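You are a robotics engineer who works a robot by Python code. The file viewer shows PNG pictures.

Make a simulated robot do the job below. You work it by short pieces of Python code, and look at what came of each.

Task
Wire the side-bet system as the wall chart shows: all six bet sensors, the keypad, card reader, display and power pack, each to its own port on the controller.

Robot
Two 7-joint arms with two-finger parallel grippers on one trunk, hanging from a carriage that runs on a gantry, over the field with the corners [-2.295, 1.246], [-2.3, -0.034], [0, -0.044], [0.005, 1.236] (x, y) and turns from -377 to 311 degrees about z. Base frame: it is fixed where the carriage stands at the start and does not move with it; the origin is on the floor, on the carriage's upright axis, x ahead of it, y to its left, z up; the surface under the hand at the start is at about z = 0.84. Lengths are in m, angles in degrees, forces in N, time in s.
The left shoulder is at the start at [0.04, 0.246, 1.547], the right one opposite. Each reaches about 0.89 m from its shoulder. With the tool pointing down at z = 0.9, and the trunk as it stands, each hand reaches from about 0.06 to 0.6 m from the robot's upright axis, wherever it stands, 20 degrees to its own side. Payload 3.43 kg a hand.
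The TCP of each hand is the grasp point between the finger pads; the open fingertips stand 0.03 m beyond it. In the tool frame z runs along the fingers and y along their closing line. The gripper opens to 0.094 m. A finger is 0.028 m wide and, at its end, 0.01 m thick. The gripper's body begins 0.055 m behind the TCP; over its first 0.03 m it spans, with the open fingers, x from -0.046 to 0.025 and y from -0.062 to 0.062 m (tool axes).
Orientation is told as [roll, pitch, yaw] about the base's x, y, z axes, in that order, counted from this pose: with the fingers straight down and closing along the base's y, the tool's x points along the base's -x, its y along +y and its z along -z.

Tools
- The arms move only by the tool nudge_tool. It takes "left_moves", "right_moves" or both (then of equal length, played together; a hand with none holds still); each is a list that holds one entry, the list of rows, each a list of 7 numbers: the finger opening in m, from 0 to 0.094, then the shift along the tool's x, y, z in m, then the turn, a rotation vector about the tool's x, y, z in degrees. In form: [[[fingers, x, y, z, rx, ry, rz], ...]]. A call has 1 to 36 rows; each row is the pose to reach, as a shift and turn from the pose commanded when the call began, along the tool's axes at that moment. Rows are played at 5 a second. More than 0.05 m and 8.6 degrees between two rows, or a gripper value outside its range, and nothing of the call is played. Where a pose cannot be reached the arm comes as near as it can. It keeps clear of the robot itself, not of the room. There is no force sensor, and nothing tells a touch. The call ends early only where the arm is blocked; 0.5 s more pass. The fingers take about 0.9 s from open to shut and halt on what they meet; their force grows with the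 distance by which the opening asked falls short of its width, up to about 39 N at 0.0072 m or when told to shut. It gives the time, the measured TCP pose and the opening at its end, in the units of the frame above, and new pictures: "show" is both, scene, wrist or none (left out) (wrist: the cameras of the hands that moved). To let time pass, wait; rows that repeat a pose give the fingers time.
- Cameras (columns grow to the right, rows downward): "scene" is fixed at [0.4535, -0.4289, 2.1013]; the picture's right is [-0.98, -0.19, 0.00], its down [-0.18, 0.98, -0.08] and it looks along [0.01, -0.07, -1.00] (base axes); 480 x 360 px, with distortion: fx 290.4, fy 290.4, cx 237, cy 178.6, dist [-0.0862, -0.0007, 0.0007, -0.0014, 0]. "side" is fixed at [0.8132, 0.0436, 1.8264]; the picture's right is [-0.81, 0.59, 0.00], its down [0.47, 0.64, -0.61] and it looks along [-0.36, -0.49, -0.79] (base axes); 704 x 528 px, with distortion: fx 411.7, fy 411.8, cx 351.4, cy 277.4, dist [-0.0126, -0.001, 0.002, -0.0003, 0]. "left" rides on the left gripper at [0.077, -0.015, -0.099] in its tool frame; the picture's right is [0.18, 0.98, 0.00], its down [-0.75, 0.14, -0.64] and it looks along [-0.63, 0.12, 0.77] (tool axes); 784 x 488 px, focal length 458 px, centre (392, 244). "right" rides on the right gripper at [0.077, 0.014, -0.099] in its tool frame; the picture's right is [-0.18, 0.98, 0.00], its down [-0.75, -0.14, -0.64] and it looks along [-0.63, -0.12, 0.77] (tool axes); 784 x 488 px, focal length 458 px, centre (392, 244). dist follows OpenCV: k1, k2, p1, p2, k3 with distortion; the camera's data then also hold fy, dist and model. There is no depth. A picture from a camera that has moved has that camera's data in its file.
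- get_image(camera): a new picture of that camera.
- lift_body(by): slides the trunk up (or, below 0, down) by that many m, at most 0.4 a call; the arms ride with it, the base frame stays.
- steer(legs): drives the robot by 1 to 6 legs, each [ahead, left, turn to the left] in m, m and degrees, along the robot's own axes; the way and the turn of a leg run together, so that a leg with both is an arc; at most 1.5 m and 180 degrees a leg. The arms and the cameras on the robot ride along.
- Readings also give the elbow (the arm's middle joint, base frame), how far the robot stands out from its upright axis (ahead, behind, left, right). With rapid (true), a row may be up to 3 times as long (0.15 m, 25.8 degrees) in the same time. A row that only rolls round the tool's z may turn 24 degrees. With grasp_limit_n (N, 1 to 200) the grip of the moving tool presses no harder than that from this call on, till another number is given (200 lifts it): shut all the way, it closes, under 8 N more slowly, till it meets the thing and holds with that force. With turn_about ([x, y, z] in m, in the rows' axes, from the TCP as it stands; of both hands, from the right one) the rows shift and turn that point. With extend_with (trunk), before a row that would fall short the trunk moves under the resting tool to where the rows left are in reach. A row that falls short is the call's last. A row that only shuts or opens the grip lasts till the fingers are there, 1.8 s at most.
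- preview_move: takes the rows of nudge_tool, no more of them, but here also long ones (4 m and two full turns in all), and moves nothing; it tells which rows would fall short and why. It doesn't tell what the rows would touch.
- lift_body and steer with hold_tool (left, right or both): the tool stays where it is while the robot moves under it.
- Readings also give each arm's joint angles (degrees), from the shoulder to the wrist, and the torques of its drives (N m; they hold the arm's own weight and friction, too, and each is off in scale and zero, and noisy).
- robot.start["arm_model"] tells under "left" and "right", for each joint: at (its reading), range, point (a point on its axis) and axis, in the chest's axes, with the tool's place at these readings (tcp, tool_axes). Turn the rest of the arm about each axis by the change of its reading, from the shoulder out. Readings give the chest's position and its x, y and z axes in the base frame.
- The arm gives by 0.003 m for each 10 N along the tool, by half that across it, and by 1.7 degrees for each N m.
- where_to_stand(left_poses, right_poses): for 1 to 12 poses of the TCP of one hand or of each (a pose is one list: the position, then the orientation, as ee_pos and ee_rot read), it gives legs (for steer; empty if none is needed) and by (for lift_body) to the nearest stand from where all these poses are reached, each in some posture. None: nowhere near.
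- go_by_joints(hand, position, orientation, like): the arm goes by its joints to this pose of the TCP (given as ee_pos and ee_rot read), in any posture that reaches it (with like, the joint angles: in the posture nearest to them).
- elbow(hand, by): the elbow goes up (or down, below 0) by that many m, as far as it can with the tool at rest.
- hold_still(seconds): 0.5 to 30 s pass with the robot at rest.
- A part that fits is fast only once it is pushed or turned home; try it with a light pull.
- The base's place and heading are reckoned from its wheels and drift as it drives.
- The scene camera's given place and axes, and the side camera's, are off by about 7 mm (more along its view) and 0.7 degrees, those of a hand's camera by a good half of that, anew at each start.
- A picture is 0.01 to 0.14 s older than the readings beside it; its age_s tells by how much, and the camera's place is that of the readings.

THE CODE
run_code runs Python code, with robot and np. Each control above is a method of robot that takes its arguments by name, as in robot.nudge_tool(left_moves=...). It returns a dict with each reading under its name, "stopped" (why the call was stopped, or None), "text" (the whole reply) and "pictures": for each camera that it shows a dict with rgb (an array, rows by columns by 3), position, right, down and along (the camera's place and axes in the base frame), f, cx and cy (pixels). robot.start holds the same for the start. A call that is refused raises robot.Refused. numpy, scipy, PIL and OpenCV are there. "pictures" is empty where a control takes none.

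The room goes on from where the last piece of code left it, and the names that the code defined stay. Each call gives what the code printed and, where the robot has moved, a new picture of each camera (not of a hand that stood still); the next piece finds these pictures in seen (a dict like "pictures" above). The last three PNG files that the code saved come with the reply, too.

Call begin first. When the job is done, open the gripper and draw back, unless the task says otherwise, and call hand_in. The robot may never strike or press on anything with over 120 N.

Request:
begin()

```text
The code runs in /workdir/runs/start0.
clock: 0.0
left_ee_pos: [0.3898, -0.0449, 1.1673]
left_ee_rot: [0.0, -0.1, 0.0]
left_opening: 0.0941
left_joint angles: [103.4, -6.2, -126.3, 97.6, -51.1, 8.6, -167.6]
left_joint torques: [17.69, 1.2, 6.76, -1.77, 0.02, 0.08, 0.09]
left_elbow: [0.3674, 0.1836, 1.6073]
right_ee_pos: [0.3547, -0.4014, 1.2078]
right_ee_rot: [0.0, 0.0, 0.0]
right_opening: 0.0943
right_joint angles: [-44.1, 116.5, 16.4, 122.7, -54.5, 0.4, 136.7]
right_joint torques: [11.64, 7.7, 6.45, -0.77, -0.14, -0.09, 0.2]
right_elbow: [0.1716, -0.5437, 1.641]
trunk travel left (down, up): [-0.7, 0.081]
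robot x, y, heading: [0.0014, -0.0016, -0.2]
stands out: [0.436, 0.094, 0.309, 0.629]
chest position: [0.0001, 0.0001, 1.5481]
chest axes: [[1.0, 0.0, 0.0], [0.0, 1.0, 0.0], [0.0, 0.0, 1.0]]
at 0 s; pictures: scene, right, left, side
```

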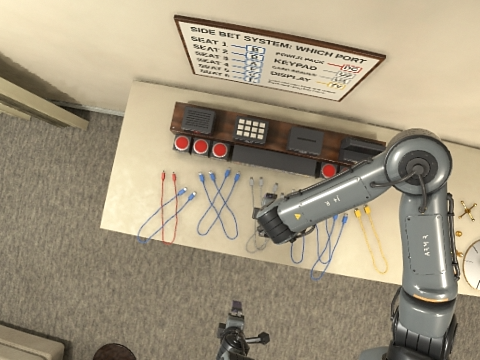

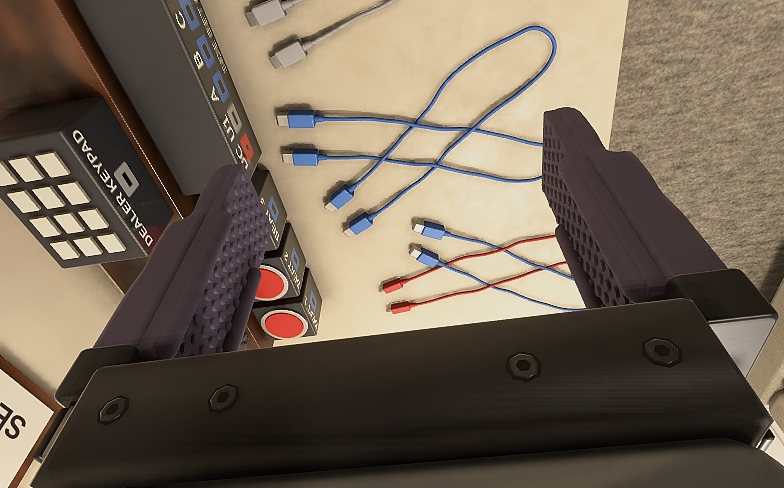

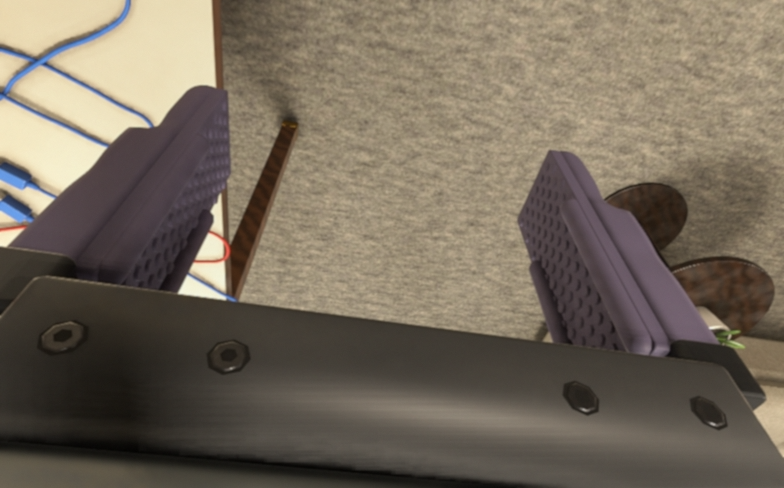

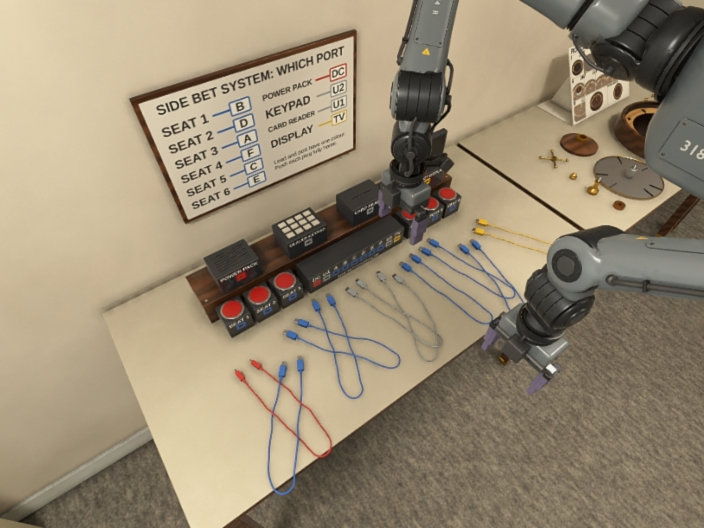

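```python
import cv2, json, time
from PIL import Image
s=robot.start
print(s.keys())
for k,v in s.items():
    if k not in('pictures','text'): print(k,v)
for k,p in s['pictures'].items():
    print(k,{a:b for a,b in p.items() if a!='rgb'})
def save(name,rgb,crop=None,sc=1):
    if crop: 
        x0,y0,x1,y1=crop; rgb=rgb[y0:y1,x0:x1]
    if sc!=1: rgb=cv2.resize(rgb,None,fx=sc,fy=sc,interpolation=cv2.INTER_CUBIC)
    Image.fromarray(rgb).save(name)
save('a.png',s['pictures']['side']['rgb'],(120,20,380,230),4)
save('b.png',s['pictures']['side']['rgb'],(180,160,560,500),3)
save('c.png',s['pictures']['scene']['rgb'],(100,0,480,300),3)
```

```text
dict_keys(['stopped', 'text', 'clock', 'left_ee_pos', 'left_ee_rot', 'left_opening', 'left_joint angles', 'left_joint torques', 'left_elbow', 'right_ee_pos', 'right_ee_rot', 'right_opening', 'right_joint angles', 'right_joint torques', 'right_elbow', 'trunk travel left (down, up)', 'robot x, y, heading', 'stands out', 'chest position', 'chest axes', 'pictures', 'arm_model'])
stopped None
clock 0.0
left_ee_pos [0.3898, -0.0449, 1.1673]
left_ee_rot [0.0, -0.1, 0.0]
left_opening 0.0941
left_joint angles [103.4, -6.2, -126.3, 97.6, -51.1, 8.6, -167.6]
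left_joint torques [17.69, 1.2, 6.76, -1.77, 0.02, 0.08, 0.09]
left_elbow [0.3674, 0.1836, 1.6073]
right_ee_pos [0.3547, -0.4014, 1.2078]
right_ee_rot [0.0, 0.0, 0.0]
right_opening 0.0943
right_joint angles [-44.1, 116.5, 16.4, 122.7, -54.5, 0.4, 136.7]
right_joint torques [11.64, 7.7, 6.45, -0.77, -0.14, -0.09, 0.2]
right_elbow [0.1716, -0.5437, 1.641]
trunk travel left (down, up) [-0.7, 0.081]
robot x, y, heading [0.0014, -0.0016, -0.2]
stands out [0.436, 0.094, 0.309, 0.629]
chest position [0.0001, 0.0001, 1.5481]
chest axes [[1.0, 0.0, 0.0], [0.0, 1.0, 0.0], [0.0, 0.0, 1.0]]
arm_model {'left': {'at': [103.42, -6.19, -126.33, 97.6, -51.06, 8.63, -167.56], 'range': [[-66.0, 170.0], [-23.0, 147.0], [-147.0, 147.0], [2.0, 144.0], [-84.0, 84.0], [-115.0, 115.0], [-172.0, 172.0]], 'point': [[0.04, 0.1732, 0.0], [0.04, 0.2462, 0.0], [0.1383, 0.2352, 0.0235], [0.3693, 0.1846, 0.0595], [0.3781, -0.0427, -0.1118], [0.3896, -0.0452, -0.189], [0.3896, -0.0452, -0.244]], 'axis': [[0.0, -1.0, 0.0], [-0.2321, 0.0, 0.9727], [-0.967, 0.1079, -0.2308], [0.2491, 0.589, -0.7687], [-0.9655, 0.2128, -0.1499], [0.2152, 0.9766, 0.0004], [0.0001, -0.0005, 1.0]], 'slides': [False, False, False, False, False, False, False], 'tcp': [0.3896, -0.0451, -0.379], 'tool_axes': [[-1.0, -0.0003, 0.0001], [-0.0003, 1.0, 0.0005], [-0.0001, 0.0005, -1.0]]}, 'right': {'at': [-44.06, 116.46, 16.44, 122.67, -54.46, 0.42, 136.73], 'range': [[-66.0, 170.0], [-23.0, 147.0], [-147.0, 147.0], [2.0, 144.0], [-84.0, 84.0], [-115.0, 115.0], [-172.0, 172.0]], 'point': [[0.04, -0.1732, 0.0], [0.04, -0.2462, 0.0], [0.0715, -0.3372, 0.0326], [0.1721, -0.5455, 0.0933], [0.3537, -0.4002, -0.0709], [0.3541, -0.4006, -0.149], [0.3542, -0.4006, -0.204]], 'axis': [[0.0, -1.0, 0.0], [-0.7186, 0.0, 0.6955], [0.3099, -0.8952, 0.3202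], [0.3937, 0.4274, 0.8138], [0.728, -0.6855, 0.0078], [0.6856, 0.728, 0.0002], [0.0005, -0.0003, -1.0]], 'slides': [False, False, False, False, False, False, False], 'tcp': [0.3542, -0.4006, -0.339], 'tool_axes': [[-1.0, 0.0001, -0.0005], [0.0001, 1.0, -0.0003], [0.0005, -0.0003, -1.0]]}}
scene {'position': array([ 0.4535, -0.4289,  2.1013]), 'right': array([-0.9827, -0.1854,  0.    ]), 'down': array([-0.1849,  0.9798, -0.0758]), 'along': array([ 0.014 , -0.0745, -0.9971]), 'f': 290.4, 'cx': 237.0, 'cy': 178.6, 'fy': 290.4, 'dist': array([-0.0862, -0.0007,  0.0007, -0.0014,  0.    ]), 'model': 'radial', 'age_s': 0.079}
right {'position': array([ 0.2767, -0.3869,  1.3081]), 'right': array([ 1.846e-01,  9.828e-01, -6.000e-04]), 'down': array([ 0.7533, -0.1412,  0.6424]), 'along': array([ 0.6313, -0.119 , -0.7663]), 'f': 458.4, 'cx': 392.0, 'cy': 244.0, 'age_s': 0.034}
left {'position': array([ 0.3129, -0.0601,  1.2668]), 'right': array([-1.844e-01,  9.829e-01, -1.000e-04]), 'down': array([0.7538, 0.1415, 0.6417]), 'along': array([ 0.6307,  0.1182, -0.767 ]), 'f': 458.4, 'cx': 392.0, 'cy': 244.0, 'age_s': 0.049}
side {'position': array([0.8132, 0.0436, 1.8264]), 'right': array([-0.8076,  0.5898,  0.    ]), 'down': array([ 0.4688,  0.642 , -0.6067]), 'along': array([-0.3578, -0.4899, -0.7949]), 'f': 411.7, 'cx': 351.4, 'cy': 277.4, 'fy': 411.8, 'dist': array([-0.0126, -0.001 ,  0.002 , -0.0003,  0.    ]), 'model': 'radial', 'age_s': 0.101}
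at 0 s; pictures: a.png, b.png, c.png
```

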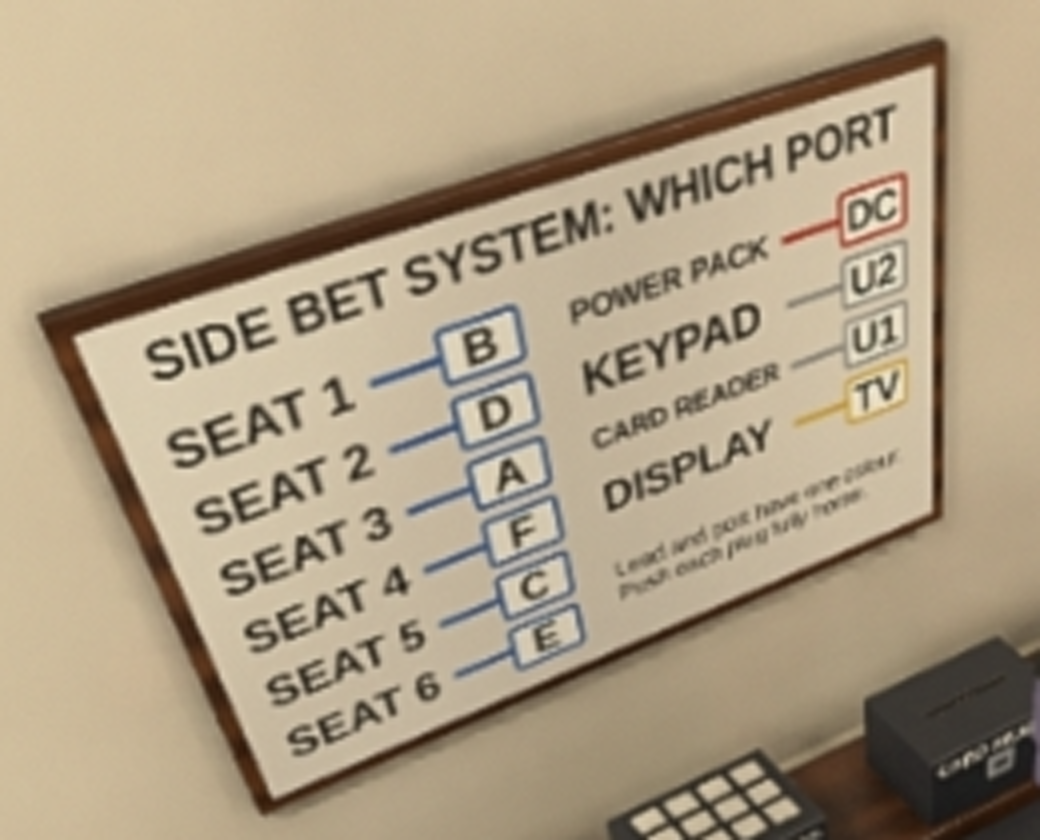

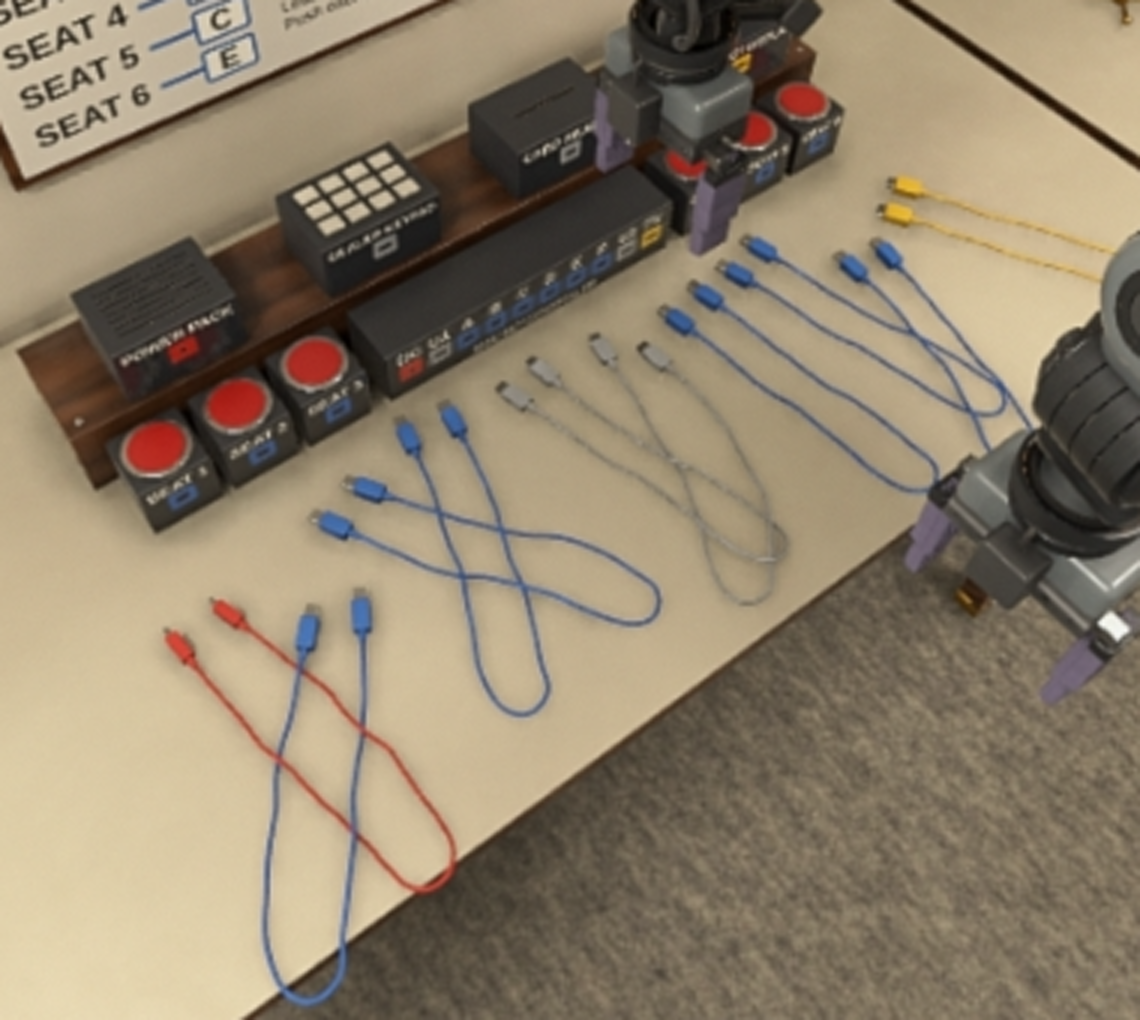

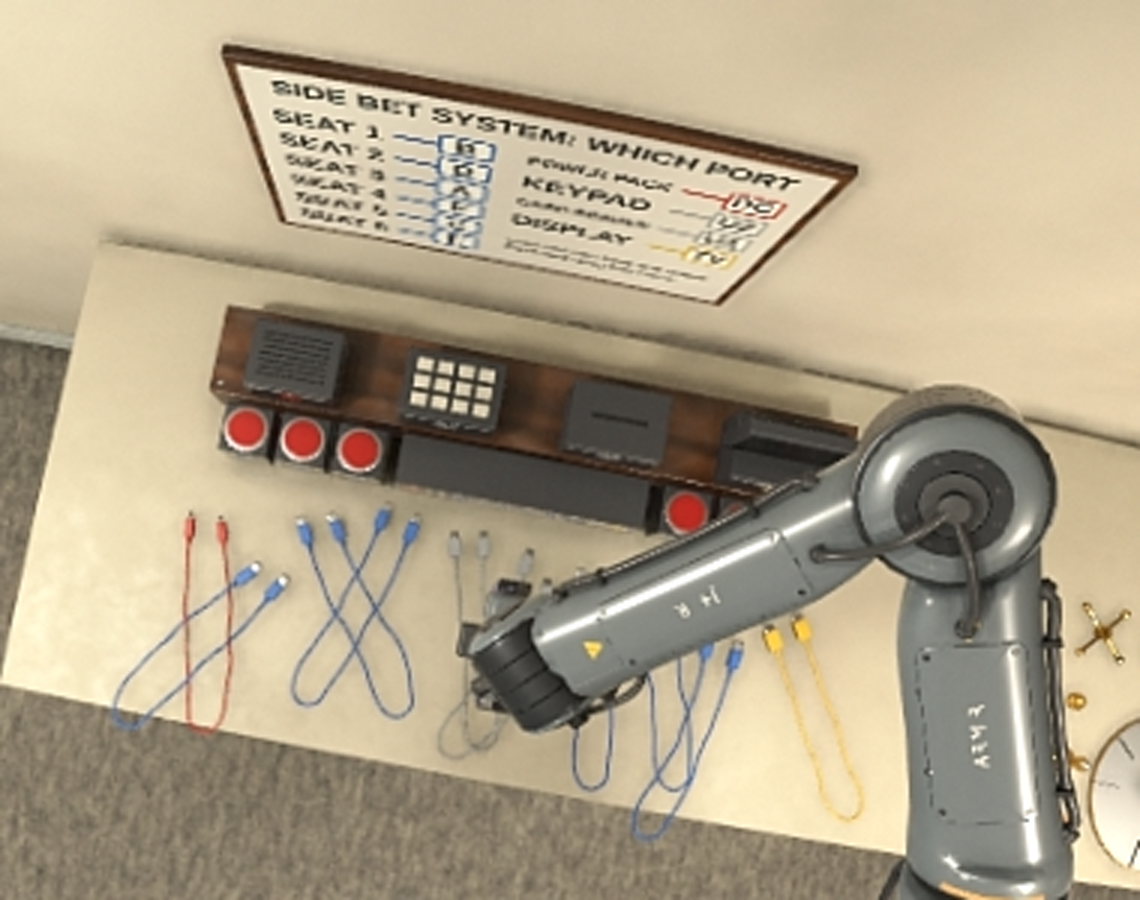

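```python
from scipy.spatial.transform import Rotation as Rot
from scipy.optimize import least_squares
np.set_printoptions(precision=4,suppress=True,linewidth=160)
R0=np.diag([-1.,1.,-1.])
def rpy2R(rpy): return Rot.from_euler('xyz',rpy,degrees=True).as_matrix()@R0
def R2rpy(R): return Rot.from_matrix(R@R0.T).as_euler('xyz',degrees=True)
def Kof(p): return np.array([[p['f'],0,p['cx']],[0,p.get('fy',p['f']),p['cy']],[0,0,1.]])
def camR(p): return np.stack([p['right'],p['down'],p['along']],1)
def ray(p,uv):
    d=p.get('dist',None)
    n=cv2.undistortPoints(np.array([[uv]],float),Kof(p),np.array(d) if d is not None else None)[0,0]
    v=camR(p)@np.array([n[0],n[1],1.]); return np.array(p['position']),v/np.linalg.norm(v)
def onz(p,uv,z):
    o,v=ray(p,uv); return o+v*(z-o[2])/v[2]
def proj(p,X):
    X=np.atleast_2d(X); c=(X-p['position'])@camR(p)
    d=p.get('dist',None)
    return cv2.projectPoints(c,np.zeros(3),np.zeros(3),Kof(p),np.array(d) if d is not None else np.zeros(5))[0][:,0]
def tri(obs):
    A=np.zeros((3,3));b=np.zeros(3)
    for p,uv in obs:
        o,v=ray(p,uv);M=np.eye(3)-np.outer(v,v);A+=M;b+=M@o
    X=np.linalg.solve(A,b)
    return X,[np.round(proj(p,X)[0]-uv,1) for p,uv in obs]
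P=s['pictures'];sc=P['scene'];sd=P['side']
def b2(u,v): return (180+u/3,160+v/3)
def c2(u,v): return (100+u/3,v/3)
for n,a,b in [('seat1',(245,428),(157,447)),('seat2',(302,438),(236,404)),('seat3',(359,450),(312,363)),('red1',(189,528),(179,646)),('red2',(222,531),(228,614)),('y1',(771,640),(897,213)),('y2',(802,628),(908,187)),('ctrlFL',(394,482),(385,358)),('ctrlFR',(646,529),(672,207)),('shelfFL',(211,393),(76,440)),('shelfBL',(228,307),(18,352)),('keypad',(453,386),(356,190))]:
    print(n,*tri([(sc,c2(*a)),(sd,b2(*b))]))
for n,uv in [('tabBL',(133,82)),('tabFL',(100,228)),('tabF',(400,287)),('tabB',(380,130))]: print(n,onz(sc,uv,0.84))
print('chart',tri([(sc,c2(222,47)),(sd,(130,98))]),tri([(sc,c2(283,224)),(sd,(186,223))]),tri([(sc,c2(720,303)),(sd,(355,150))]))
import inspect
print([m for m in dir(robot) if not m.startswith('_')])
```

```text
seat1 [ 0.7204 -0.6201  0.9162] [array([0.6, 0.5]), array([-1.3, -0.1])]
seat2 [ 0.6412 -0.6217  0.913 ] [array([0.5, 0.4]), array([-1. , -0.1])]
seat3 [ 0.5615 -0.6202  0.9132] [array([0.3, 0.2]), array([-0.5, -0. ])]
red1 [ 0.7866 -0.4729  0.8533] [array([0.3, 0.3]), array([-0.7, -0. ])]
red2 [ 0.7394 -0.4775  0.8482] [array([0.4, 0.3]), array([-0.9, -0. ])]
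y1 [-0.074  -0.4683  0.8495] [array([0.5, 0.6]), array([-1. ,  0.1])]
y2 [-0.1218 -0.494   0.8403] [array([0.5, 0.6]), array([-1.1,  0.1])]
ctrlFL [ 0.505  -0.5848  0.9147] [array([0.4, 0.4]), array([-0.8, -0. ])]
ctrlFR [ 0.1477 -0.5892  0.8928] [array([0.2, 0.2]), array([-0.3,  0. ])]
shelfFL [ 0.7746 -0.6579  0.9294] [array([0.4, 0.3]), array([-0.9, -0.1])]
shelfBL [ 0.7777 -0.7827  0.926 ] [array([0.5, 0.4]), array([-0.9, -0.1])]
keypad [ 0.4495 -0.7103  0.9988] [array([0.5, 0.5]), array([-0.9, -0.1])]
tabBL [ 1.0196 -0.8702  0.84  ]
tabFL [ 1.0217 -0.1981  0.84  ]
tabF [-0.3278 -0.1847  0.84  ]
tabB [-0.1253 -0.8608  0.84  ]
chart (array([ 0.7086, -0.882 ,  1.381 ]), [array([0.9, 0.8]), array([-1.7, -0.6])]) (array([ 0.7066, -0.8784,  1.0168]), [array([0.2, 0.2]), array([-0.5, -0.1])]) (array([ 0.1234, -0.8863,  1.0035]), [array([0.6, 0.6]), array([-1., -0.])])
['Refused', 'start']
at 0 s; pictures: none, as the robot has not moved
```

```python
AM=s['arm_model']
def fk(hand,q,full=False):
    m=AM[hand];R=np.eye(3);t=np.zeros(3);pts=[]
    for i in range(7):
        p=np.array(m['point'][i]);a=np.array(m['axis'][i]);a=a/np.linalg.norm(a)
        pts.append(R@p+t)
        Ri=Rot.from_rotvec(a*np.radians(q[i]-m['at'][i])).as_matrix()
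        t=R@(p-Ri@p)+t;R=R@Ri
    tcp=R@np.array(m['tcp'])+t;Rt=R@np.array(m['tool_axes']).T
    return (tcp,Rt,np.array(pts)) if full else (tcp,Rt)
def chest(x,y,h,z): return np.array([x,y,z]),Rot.from_euler('z',h,degrees=True).as_matrix()
def ik(hand,pos,R,ch,q0,w=0.0005):
    cp,cR=ch;p=cR.T@(np.array(pos)-cp);Rl=cR.T@R
    rg=np.array(AM[hand]['range']);q0=np.clip(q0,rg[:,0]+1,rg[:,1]-1)
    def f(q):
        t,Rt=fk(hand,q)
        return np.r_[(t-p)*10,Rot.from_matrix(Rt@Rl.T).as_rotvec()*2,(q-q0)*w*0.0175]
    r=least_squares(f,q0,bounds=(rg[:,0],rg[:,1]),max_nfev=60)
    return r.x,np.linalg.norm(r.fun[:3])/10,np.degrees(np.linalg.norm(r.fun[3:6])/2)
for hand in('right','left'):
  for poses in ([[0.79,-0.47,0.875,0,0,-90]],[[0.72,-0.56,0.89,0,0,-90],[0.79,-0.47,0.875,0,0,-90]],[[0.72,-0.56,0.89,0,-20,-90],[0.79,-0.47,0.875,0,-20,-90]],[[0.5,-0.56,0.89,0,0,-90],[0.15,-0.56,0.89,0,0,-90],[-0.12,-0.49,0.875,0,0,-90]]):
    try:
        r=robot.where_to_stand(**{hand+'_poses':poses});print(hand,poses,r['text'])
    except Exception as e: print(e)
print(rpy2R([0,-20,-90]))
```

```text
right [[0.79, -0.47, 0.875, 0, 0, -90]] legs: [[-0.0002, -0.0406, 0.0], [0.0, 0.0, 60.0]]
by: -0.4
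right [[0.72, -0.56, 0.89, 0, 0, -90], [0.79, -0.47, 0.875, 0, 0, -90]] legs: [[-0.0002, -0.0406, 0.0], [0.0, 0.0, 60.0]]
by: -0.4
right [[0.72, -0.56, 0.89, 0, -20, -90], [0.79, -0.47, 0.875, 0, -20, -90]] legs: [[-0.0002, -0.0406, 0.0], [0.0, 0.0, 60.0]]
by: -0.5
right [[0.5, -0.56, 0.89, 0, 0, -90], [0.15, -0.56, 0.89, 0, 0, -90], [-0.12, -0.49, 0.875, 0, 0, -90]] legs: [[-0.0002, -0.0406, 0.0]]
by: -0.3
left [[0.79, -0.47, 0.875, 0, 0, -90]] legs: None
by: None
left [[0.72, -0.56, 0.89, 0, 0, -90], [0.79, -0.47, 0.875, 0, 0, -90]] legs: None
by: None
left [[0.72, -0.56, 0.89, 0, -20, -90], [0.79, -0.47, 0.875, 0, -20, -90]] legs: [[-0.0002, -0.0406, 0.0], [0.0, 0.0, -90.0]]
by: -0.5
left [[0.5, -0.56, 0.89, 0, 0, -90], [0.15, -0.56, 0.89, 0, 0, -90], [-0.12, -0.49, 0.875, 0, 0, -90]] legs: [[-0.0002, -0.0406, 0.0], [0.0, 0.0, -90.0]]
by: -0.4
[[-0.      1.      0.    ]
 [ 0.9397  0.     -0.342 ]
 [-0.342   0.     -0.9397]]
at 0 s; pictures: scene, side
```

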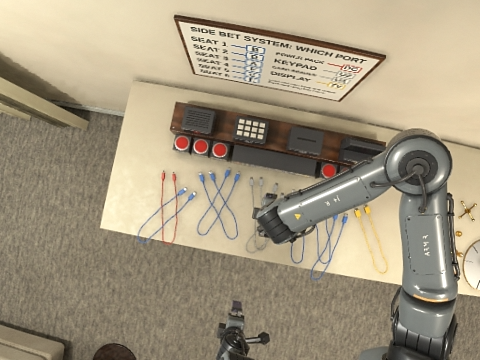

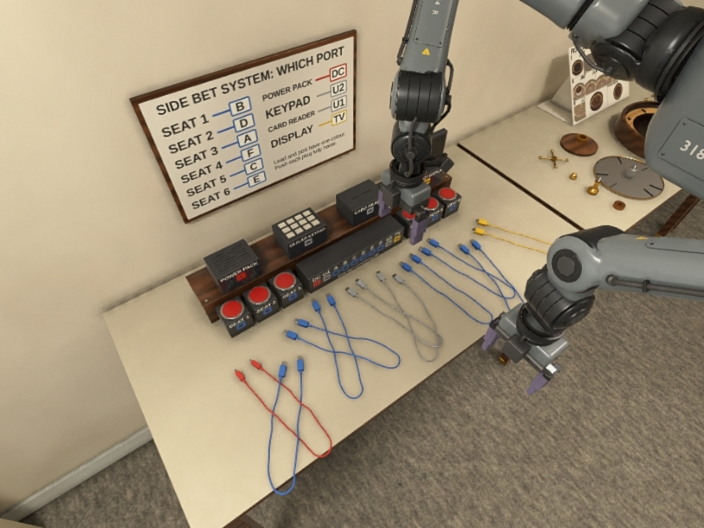

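```python
rng=np.random.default_rng(0)
def sols(hand,pos,rpy,ch,n=12):
    rg=np.array(AM[hand]['range']);out=[]
    for i in range(n):
        q,e,a=ik(hand,pos,rpy2R(rpy),ch,rng.uniform(rg[:,0],rg[:,1]),w=0.0002)
        if e<0.001 and a<0.3:
            el=ch[1]@fk(hand,q,True)[2][3]+ch[0]
            out.append((np.min(np.minimum(q-rg[:,0],rg[:,1]-q)),q,el))
    out.sort(key=lambda x:-x[0]);return out
t0=time.time()
for h,z in [(50,1.15),(30,1.2),(10,1.25)]:
  for pos,rpy in [([0.79,-0.47,0.875],[0,-20,-90]),([0.72,-0.56,0.89],[0,-20,-90]),([0.33,-0.56,0.89],[0,-20,-90]),([-0.07,-0.56,0.89],[0,-20,-90])]:
    o=sols('right',pos,rpy,chest(0,-0.04,h,z),8)
    print(h,z,pos,len(o))
    for m,q,el in o[:3]: print('    ',round(m),np.round(q),el)
print(time.time()-t0)
```

```text
50 1.15 [0.79, -0.47, 0.875] 6
     34 [113.  51. 113.  58.  37.  39. -79.] [ 0.5456 -0.2119  1.2133]
     30 [120.  52. 117.  61.  23.  42. -90.] [ 0.5405 -0.2204  1.231 ]
     21 [ -34.  111.  -29.   53.  -53.   33. -151.] [ 0.514  -0.3109  1.2232]
50 1.15 [0.72, -0.56, 0.89] 5
     13 [ 90.  57.  92.  55.  71.  10. -64.] [ 0.5468 -0.2398  1.1486]
     4 [ 77.  58.  87.  50.  80.  -3. -56.] [ 0.5436 -0.2469  1.1175]
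     3 [-63. 124. -81.  65.  44.  30. -86.] [ 0.5381 -0.2444  1.2208]
50 1.15 [0.33, -0.56, 0.89] 3
     7 [ -59.  119. -106.  127.   60.  -11. -140.] [ 0.5254 -0.281   1.2282]
     7 [ 163.   50.   57.  129.   31.   -5. -148.] [ 0.4516 -0.3124  1.3461]
     4 [ -62.  118. -104.  127.   61.  -11. -140.] [ 0.5279 -0.2798  1.2192]
50 1.15 [-0.07, -0.56, 0.89] 0
30 1.2 [0.79, -0.47, 0.875] 5
     25 [ 49.  40.   6.  34.  40. -90.  44.] [ 0.4541 -0.3161  1.0549]
     22 [ 44.  41.   8.  40.  27. -93.  56.] [ 0.4429 -0.3294  1.0413]
     16 [ 86.  41. 131.  19.  55.  50. -49.] [ 0.4838 -0.3238  1.1648]
30 1.2 [0.72, -0.56, 0.89] 7
     25 [ 92.  35. 108.  48.  59.  24. -60.] [ 0.4931 -0.2904  1.1972]
     10 [ 44.  45.  14.  37.  74. -90.   3.] [ 0.4391 -0.3533  1.051 ]
     2 [ 74.  68. -71.  27. -82. -26. 167.] [ 0.4413 -0.4182  1.1665]
30 1.2 [0.33, -0.56, 0.89] 3
     12 [  32.  135.  -91.  132.  -41.  -15. -151.] [ 0.188  -0.5175  1.3843]
     1 [ -17.   -0.   78.  132.    7. -114.   38.] [ 0.0903 -0.3056  0.8745]
     0 [ -30.    4.   68.  132.   29. -115.   32.] [ 0.0491 -0.3568  0.9022]
30 1.2 [-0.07, -0.56, 0.89] 1
     1 [ 55. 120. 146. 123.  69. -17. 154.] [ 0.1577 -0.5631  1.2834]
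10 1.25 [0.79, -0.47, 0.875] 0
10 1.25 [0.72, -0.56, 0.89] 1
     20 [ 60.  30.  -6.  22.  -4. -80.  81.] [ 0.3776 -0.3937  1.1298]
10 1.25 [0.33, -0.56, 0.89] 7
     20 [ -23.  122.  -30.  124.  -43.  -15. -137.] [ 0.2211 -0.5516  1.3921]
     19 [ 107.    4.  127.  125.   30.  -13. -108.] [ 0.4132 -0.2694  1.3281]
     12 [ 70. -10.  95. 122.  72. -24. -94.] [ 0.39   -0.1898  1.1334]
10 1.25 [-0.07, -0.56, 0.89] 2
     8 [   1.  -15.  119.  135.   46. -107.  -60.] [ 0.0615 -0.2178  0.9154]
     0 [-59. -22.  94. 133. -84. -36. 112.] [-0.2106 -0.2271  1.0836]
12.501918315887451
at 0 s; pictures: none, as the robot has not moved
```

```python
ST={'r':s}
def upd(r):
    ST['r']=r
    if r.get('stopped'): print('STOPPED:',r['stopped'])
    return r
def pose(hand='right',r=None):
    r=r or ST['r']; return np.array(r[hand+'_ee_pos']),rpy2R(r[hand+'_ee_rot'])
GR={'right':0.094,'left':0.094}
def rows_to(hand,wps,grip=None,v=0.04,w=7.0,p0R0=None):
    p0,Ra=p0R0 or pose(hand);rows=[];pp,Rp=p0,Ra
    g=GR[hand] if grip is None else grip
    for p,R in wps:
        p=np.array(p,float);R=Rp if R is None else (rpy2R(R) if np.shape(R)==(3,) else R)
        rv=Rot.from_matrix(Rp.T@R).as_rotvec()
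        n=int(max(1,np.ceil(np.linalg.norm(p-pp)/v-1e-6),np.ceil(np.degrees(np.linalg.norm(rv))/w-1e-6)))
        for i in range(1,n+1):
            a=i/n;pi=pp+(p-pp)*a;Ri=Rp@Rot.from_rotvec(rv*a).as_matrix()
            rows.append([g,*(Ra.T@(pi-p0)),*Rot.from_matrix(Ra.T@Ri).as_rotvec(degrees=True)])
        pp,Rp=p,R
    return [[float(x) for x in r] for r in rows]
def play(hand,rows,**kw):
    r=upd(robot.nudge_tool(**{hand+'_moves':[rows]},**kw));GR[hand]=rows[-1][0];return r
def st(hand='right'):
    r=ST['r'];print(hand,'t',r['clock'],'pos',r[hand+'_ee_pos'],'rot',r[hand+'_ee_rot'],'open',r[hand+'_opening'],'q',r[hand+'_joint angles'],'base',r['robot x, y, heading'],'chest',r['chest position'])
rows=rows_to('left',[([0.36,0.15,1.30],[0,0,20]),([0.25,0.40,1.38],[0,0,45])])
print(robot.preview_move(left_moves=[rows])['text'])
r=play('left',rows);print(r['text'])
```

```text
left hand would fall short: row 10, 11, 12, 13, 14 (row 10: joint 4, 5 at its end (1 is at the shoulder); short by 0.011 m and 1.0 degrees; the last pose is in reach with the trunk moved by -0.2 m; with extend_with the robot looks for a place from which the rows are in reach)
clock: 2.6
left_ee_pos: [0.3091, 0.2668, 1.3383]
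left_ee_rot: [0.1, -0.1, 31.6]
left_opening: 0.0941
left_joint angles: [121.9, 62.2, -111.5, 144.0, -82.6, 14.2, -158.4]
left_joint torques: [10.43, -5.01, 6.33, -2.59, 0.08, 0.02, 0.04]
left_elbow: [0.2018, 0.5313, 1.6309]
left hand out of reach, approached as far as the arm can: row 10 (row 10: joint 4, 5 at its end (1 is at the shoulder); short by 0.01 m and 1.0 degrees)
right_ee_pos: [0.3549, -0.4014, 1.2082]
right_ee_rot: [0.0, -0.1, 0.0]
right_opening: 0.0943
right_joint angles: [-43.3, 116.3, 16.3, 122.9, -55.0, 0.7, 136.8]
right_joint torques: [11.1, 8.12, 6.71, -1.15, -0.09, -0.17, 0.2]
right_elbow: [0.1683, -0.5481, 1.6386]
left joints allow a turn about the tool's z of: [10.0, -330.0]
trunk travel left (down, up): [-0.7, 0.081]
robot x, y, heading: [0.0014, -0.0016, -0.2]
stands out: [0.41, 0.094, 0.604, 0.63]
chest position: [-0.0001, -0.0001, 1.5441]
chest axes: [[1.0, 0.0, 0.0001], [0.0, 1.0, 0.0], [-0.0001, 0.0, 1.0]]
at 3 s; pictures: scene, left, side
```

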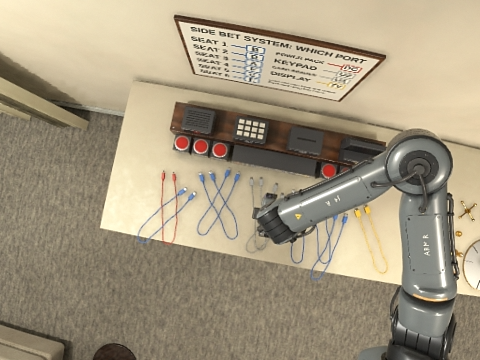

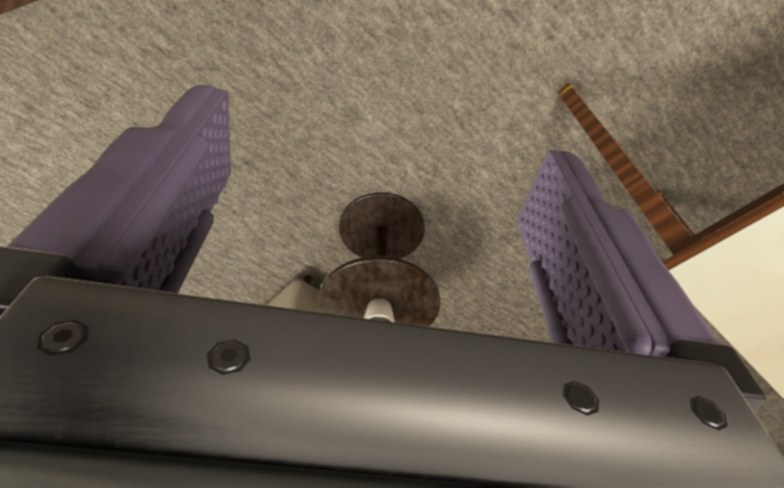

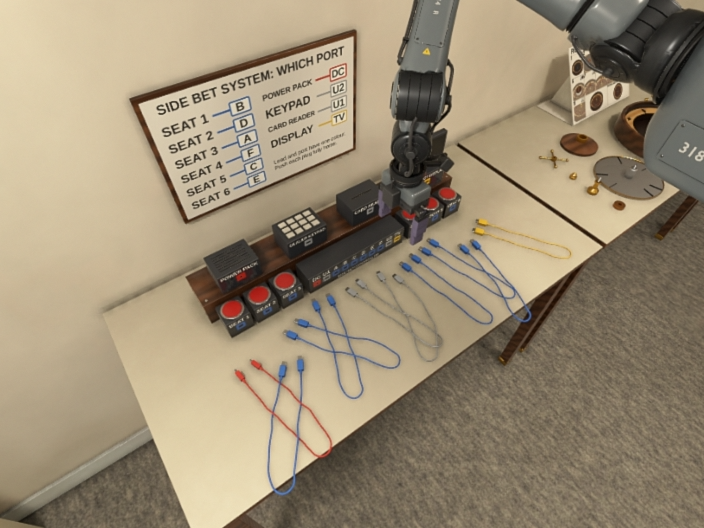

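```python
print(onz(seen['left'],(670,262),0.8),onz(seen['left'],(380,295),0.6))
rgR=np.array(AM['right']['range'])
def ikc(pos,rpy,ch,q0):
    cp,cR=ch;p=cR.T@(np.array(pos)-cp);Rl=cR.T@rpy2R(rpy);mid=rgR.mean(1);hw=(rgR[:,1]-rgR[:,0])/2
    def f(q):
        t,Rt=fk('right',q)
        return np.r_[(t-p)*30,Rot.from_matrix(Rt@Rl.T).as_rotvec()*6,0.03*((q-mid)/hw)**3]
    r=least_squares(f,q0,bounds=(rgR[:,0],rgR[:,1]),max_nfev=40)
    q=r.x;return q,np.linalg.norm(r.fun[:3])/30,np.min(np.minimum(q-rgR[:,0],rgR[:,1]-q)),cR@fk('right',q,True)[2][3]+cp
qB=np.array([110,40,115,80,30,20,-90.])
for h,z in [(40,1.2),(20,1.25),(0,1.25),(-30,1.25),(-60,1.25)]:
  for x,y in [(0.79,-0.47),(0.72,-0.6),(0.5,-0.56),(0.33,-0.56),(0.15,-0.56),(-0.07,-0.56)]:
    q,e,m,el=ikc([x,y,0.88],[0,-15,-90],chest(0,-0.04,h,z),qB)
    print(h,z,x,np.round(q),round(e,4),round(m),el)
```

```text
[0.3273 0.9883 0.8   ] [0.9188 0.7793 0.6   ]
40 1.2 0.79 [ 96.  47. 122.  39.  53.  39. -60.] 0.0 25 [ 0.5219 -0.2726  1.2046]
40 1.2 0.72 [101.  58. 119.  45.  47.  35. -79.] 0.0 28 [ 0.5016 -0.3359  1.2158]
40 1.2 0.5 [ 109.   40.  104.  106.   47.    2. -107.] 0.0 37 [ 0.5199 -0.2384  1.2703]
40 1.2 0.33 [ 116.   51.   94.  126.   50.  -12. -135.] 0.0 18 [ 0.5013 -0.312   1.279 ]
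40 1.2 0.15 [ 125.   80.   72.  130.   71.  -21. -170.] 0.0 2 [ 0.4191 -0.4523  1.2234]
40 1.2 -0.07 [ 115.  117.   70.  107.   84.  -23. -172.] 0.0199 0 [ 0.2477 -0.5314  1.1338]
20 1.25 0.79 [ 84.  30. 147.  20.  34.  53. -66.] 0.0125 0 [ 0.4476 -0.3372  1.1929]
20 1.25 0.72 [ 84.  42. 147.  22.  36.  50. -76.] 0.0032 0 [ 0.425  -0.4029  1.1982]
20 1.25 0.5 [ 96.  12. 116.  98.  47.   2. -90.] 0.0 31 [ 0.461  -0.2403  1.2694]
20 1.25 0.33 [  93.   17.  115.  124.   52.  -18. -114.] 0.0 20 [ 0.4618 -0.2662  1.2556]
20 1.25 0.15 [ 102.   50.  113.  136.   55.  -31. -157.] 0.0 8 [ 0.4007 -0.4504  1.2778]
20 1.25 -0.07 [  49.   74.  147.  125.   71.  -30. -172.] 0.0212 0 [ 0.2715 -0.5554  1.1816]
0 1.25 0.79 [ 82.   8. 147.  13.  23.  51. -70.] 0.0484 0 [ 0.3659 -0.3499  1.1762]
0 1.25 0.72 [ 82.  19. 147.  15.  28.  50. -77.] 0.0322 0 [ 0.3491 -0.4107  1.1813]
0 1.25 0.5 [ 99.  -6. 126.  86.  41.  14. -83.] 0.0 17 [ 0.378  -0.2741  1.2867]
0 1.25 0.33 [ 102.   -9.  125.  117.   41.   -7. -102.] 0.0 14 [ 0.3755 -0.2613  1.3005]
0 1.25 0.15 [  94.    7.  120.  137.   53.  -29. -133.] 0.0 7 [ 0.3734 -0.3532  1.2602]
0 1.25 -0.07 [  64.   40.  124.  134.   84.  -39. -172.] 0.0135 0 [ 0.253  -0.5218  1.1282]
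-30 1.25 0.79 [ 79. -22. 147.  10.  10.  41. -80.] 0.1309 0 [ 0.2352 -0.3345  1.165 ]
-30 1.25 0.72 [ 80. -12. 147.  10.  13.  41. -87.] 0.108 0 [ 0.221  -0.3866  1.1657]
-30 1.25 0.5 [ 88. -19. 127.  36.  50.  36. -62.] 0.0 4 [ 0.2392 -0.3603  1.2218]
-30 1.25 0.33 [ 110.  -23.  147.   91.   30.   16. -100.] 0.0125 0 [ 0.237  -0.3265  1.3335]
-30 1.25 0.15 [ 115.  -21.  147.  123.   25.  -10. -117.] 0.0 0 [ 0.2274 -0.3319  1.362 ]
-30 1.25 -0.07 [  97.    2.  123.  138.   56.  -33. -161.] 0.0 6 [ 0.1857 -0.4731  1.2753]
-60 1.25 0.79 [ 74. -23. 147.   2.  41.  12. -83.] 0.3044 0 [ 0.0569 -0.3977  1.1351]
-60 1.25 0.72 [ 75. -23. 147.   2.  31.  21. -89.] 0.2388 0 [ 0.0582 -0.4001  1.1425]
-60 1.25 0.5 [ 76. -23. 147.   2.  40.  43. -82.] 0.0807 0 [ 0.0592 -0.4017  1.1478]
-60 1.25 0.33 [ 78. -23. 129.   2.  64.  49. -56.] 0.0142 0 [ 0.0569 -0.4114  1.1634]
-60 1.25 0.15 [ 105.  -23.  147.   76.   51.   21. -114.] 0.0573 0 [ 0.065  -0.4118  1.3067]
-60 1.25 -0.07 [ 115.  -23.  147.  122.   34.  -14. -146.] 0.0079 0 [ 0.0574 -0.3986  1.3621]
at 3 s; pictures: none, as the robot has not moved
```

```python
r=upd(robot.steer(legs=[[0,-0.036,0],[0,0,40]]));st()
def chnow():
    r=ST['r'];return np.array(r['chest position']),np.array(r['chest axes']).T
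print(chnow())
q,e,m,el=ikc([0.55,-0.40,1.30],[0,-15,-90],chnow(),qB);print(q,e,m,el)
r=upd(robot.go_by_joints(hand='right',position=[0.55,-0.40,1.30],orientation=[0,-15,-90],like=[float(x) for x in q]));print(r['text'])
```

```text
right t 5.2 pos [0.5282, -0.1195, 1.207] rot [-0.1, 0.1, 39.6] open 0.0943 q [-43.4, 116.4, 16.4, 122.9, -55.0, 0.8, 136.9] base [0.0033, -0.0339, 39.7] chest [0.0, -0.0354, 1.5431]
(array([ 0.    , -0.0354,  1.5431]), array([[ 0.7718, -0.6358,  0.0001],
       [ 0.6358,  0.7718, -0.0002],
       [ 0.    ,  0.0003,  1.    ]]))
[113.3416   9.6739 101.8417 119.5424  49.6248  11.947  -93.3209] 1.4865722637291077e-06 24.457615229814536 [ 0.4778 -0.0738  1.6673]
clock: 14.2
left_ee_pos: [0.0688, 0.3672, 1.3363]
left_ee_rot: [0.1, -0.1, 71.1]
left_opening: 0.0941
left_joint angles: [122.0, 62.0, -111.9, 143.9, -82.4, 14.0, -158.5]
left_joint torques: [11.79, -5.12, 6.81, -2.35, -0.1, 0.1, 0.08]
left_elbow: [-0.1824, 0.5031, 1.6307]
right_ee_pos: [0.5505, -0.4005, 1.2993]
right_ee_rot: [-0.1, -15.2, -90.0]
right_opening: 0.0943
right_joint angles: [110.9, 9.3, 100.9, 119.3, 52.0, 11.0, -92.3]
right_joint torques: [13.29, -4.75, -7.89, -1.86, -0.73, -0.04, 0.18]
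right_elbow: [0.4818, -0.0695, 1.6581]
trunk travel left (down, up): [-0.697, 0.084]
robot x, y, heading: [0.0033, -0.034, 39.7]
stands out: [0.432, 0.094, 0.604, 0.683]
chest position: [0.0, -0.0362, 1.5462]
chest axes: [[0.772, 0.6357, 0.0], [-0.6357, 0.772, -0.0001], [-0.0001, 0.0001, 1.0]]
at 14 s; pictures: scene, right, left, side
```

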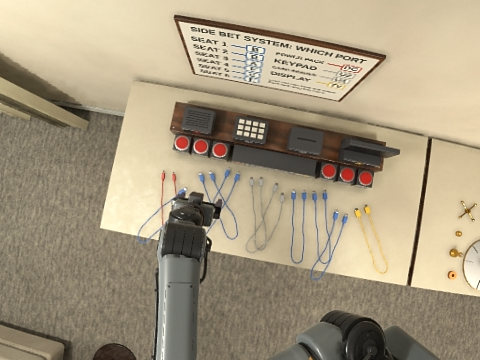

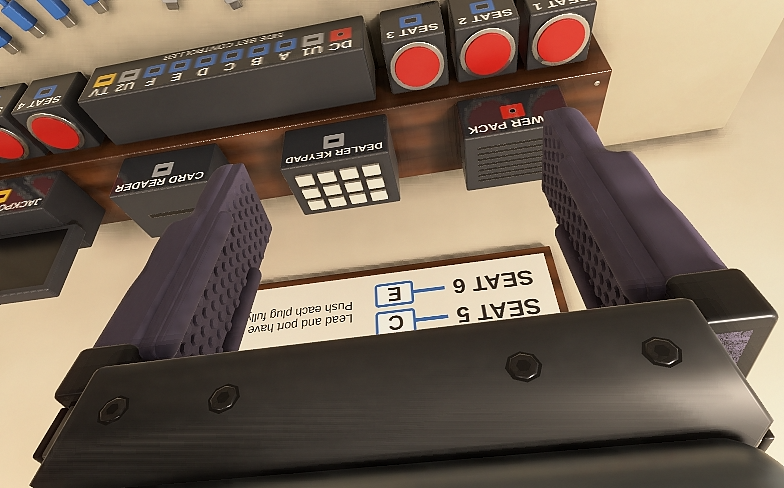

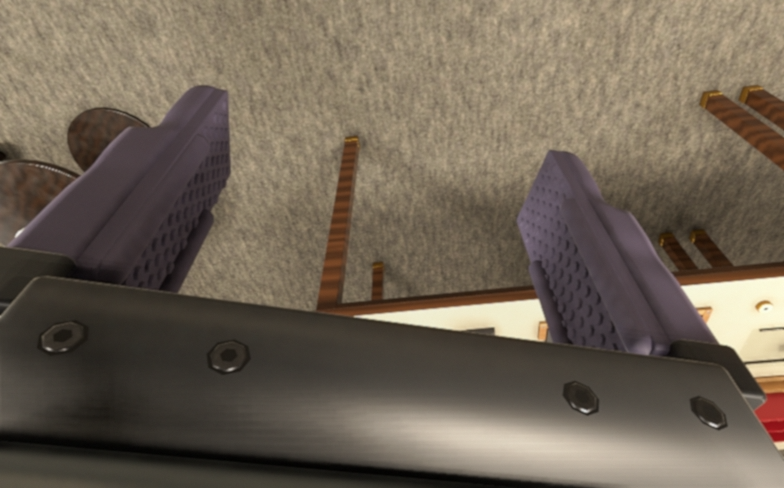

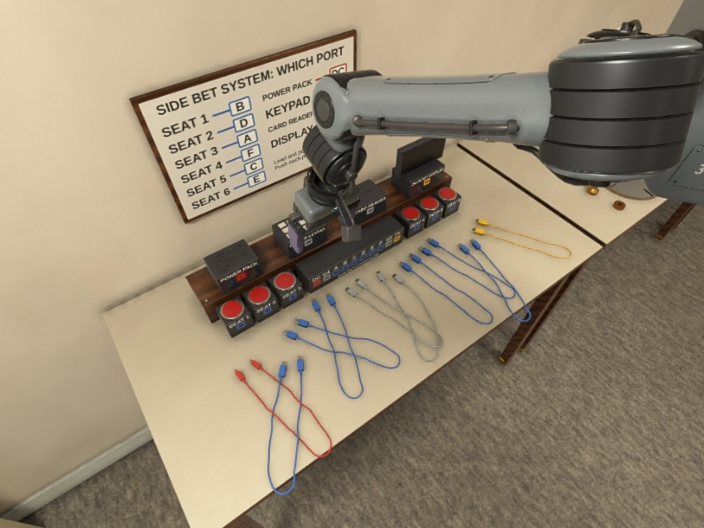

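```python
r=upd(robot.lift_body(by=-0.30));st()
LOG=[]
def snap(tag='',hand='right'):
    r=robot.get_image(camera=hand);p=r['pictures'][hand]
    if hand+'_ee_pos' in r: ST['r']=r
    p=dict(p);p['tcp'],p['R']=pose(hand);p['tag']=tag;p['q']=ST['r'][hand+'_joint angles'];p['open']=ST['r'][hand+'_opening'];p['base']=ST['r']['robot x, y, heading'];LOG.append(p);return p
def go(wps,grip=None,v=0.04,w=7.0,hand='right',check=True,**kw):
    if not isinstance(wps,list): wps=[wps]
    rows=rows_to(hand,wps,grip,v,w)
    assert len(rows)<=36,len(rows)
    if check:
        t=robot.preview_move(**{hand+'_moves':[rows]})['text']
        if 'fall short' in t and 'no row' not in t.lower(): raise RuntimeError(t)
    r=play(hand,rows,**kw)
    if 'out of reach' in r['text'] or 'block' in r['text']: print(r['text'])
    return r
rows=rows_to('right',[([0.48,-0.50,0.95],[0,-15,-90])]);print(robot.preview_move(right_moves=[rows])['text'])
p=snap();print(robot.get_image(camera='right').keys())
```

```text
right t 18.4 pos [0.5499, -0.4007, 1.0005] rot [-0.1, -15.2, -90.0] open 0.0943 q [111.4, 9.4, 101.1, 119.2, 51.6, 11.3, -92.4] base [0.0033, -0.0339, 39.7] chest [0.0007, -0.0348, 1.2443]
every row is in reach
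dict_keys(['stopped', 'text', 'taken', 'pictures'])
at 18 s; pictures: scene, right, left, side
```

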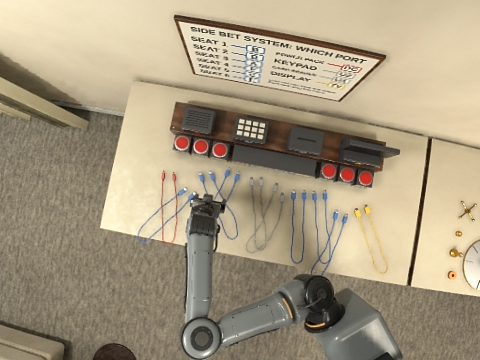

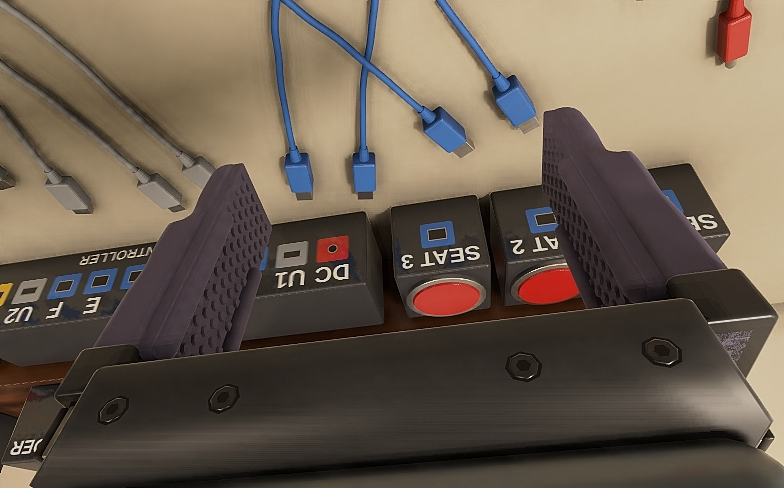

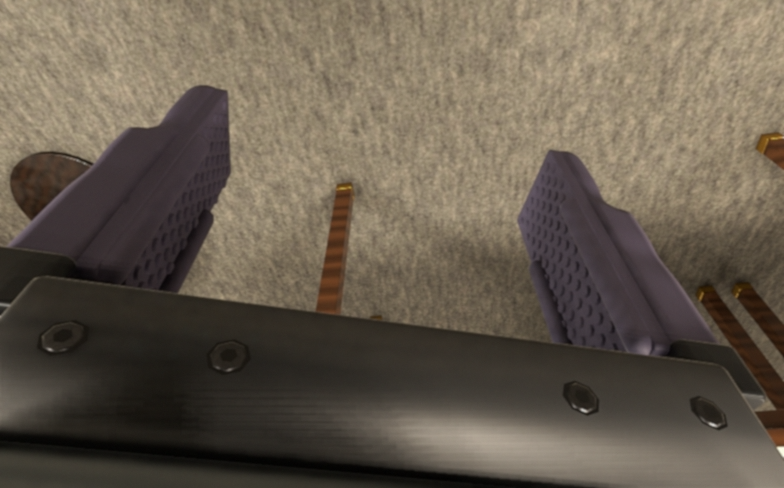

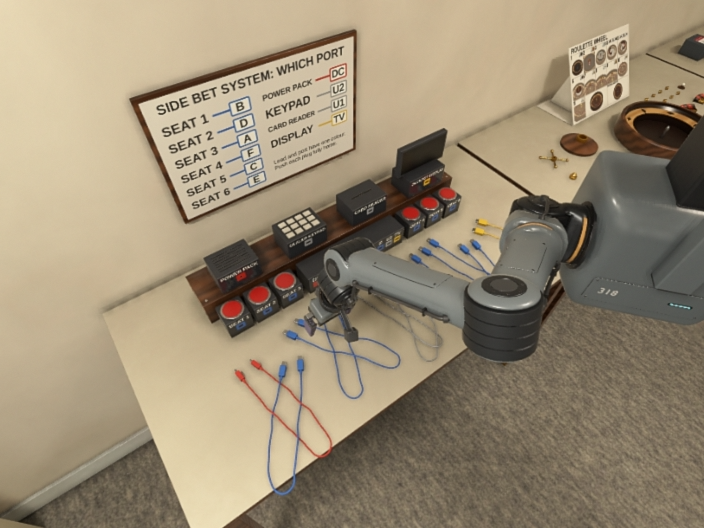

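```python
def view(name,p,crop=None,sc=1):
    im=p['rgb']
    if crop: x0,y0,x1,y1=crop; im=im[y0:y1,x0:x1]
    im=cv2.resize(im,None,fx=sc,fy=sc,interpolation=cv2.INTER_CUBIC)
    Image.fromarray(im).save(name)
go(([0.47,-0.52,0.92],[0,-15,-90]));st();pa=snap('a')
go(([0.55,-0.47,0.91],[0,0,-90]));st();pb=snap('b')
view('a.png',pa,(150,0,650,330),2.5);view('b.png',pb,(150,0,650,330),2.5)
```

```text
right t 19.9 pos [0.4712, -0.519, 0.9181] rot [0.3, -14.8, -90.1] open 0.0943 q [103.4, 33.6, 105.5, 115.4, 50.5, -4.4, -107.6] base [0.0033, -0.034, 39.7] chest [-0.0, -0.0356, 1.2461]
right t 21.0 pos [0.5491, -0.4705, 0.9121] rot [-0.6, 0.1, -90.1] open 0.0943 q [108.6, 37.1, 107.7, 100.5, 58.9, 10.0, -98.4] base [0.0033, -0.0339, 39.7] chest [-0.0, -0.0359, 1.2461]
at 21 s; pictures: scene, right, side, a.png, b.png
```

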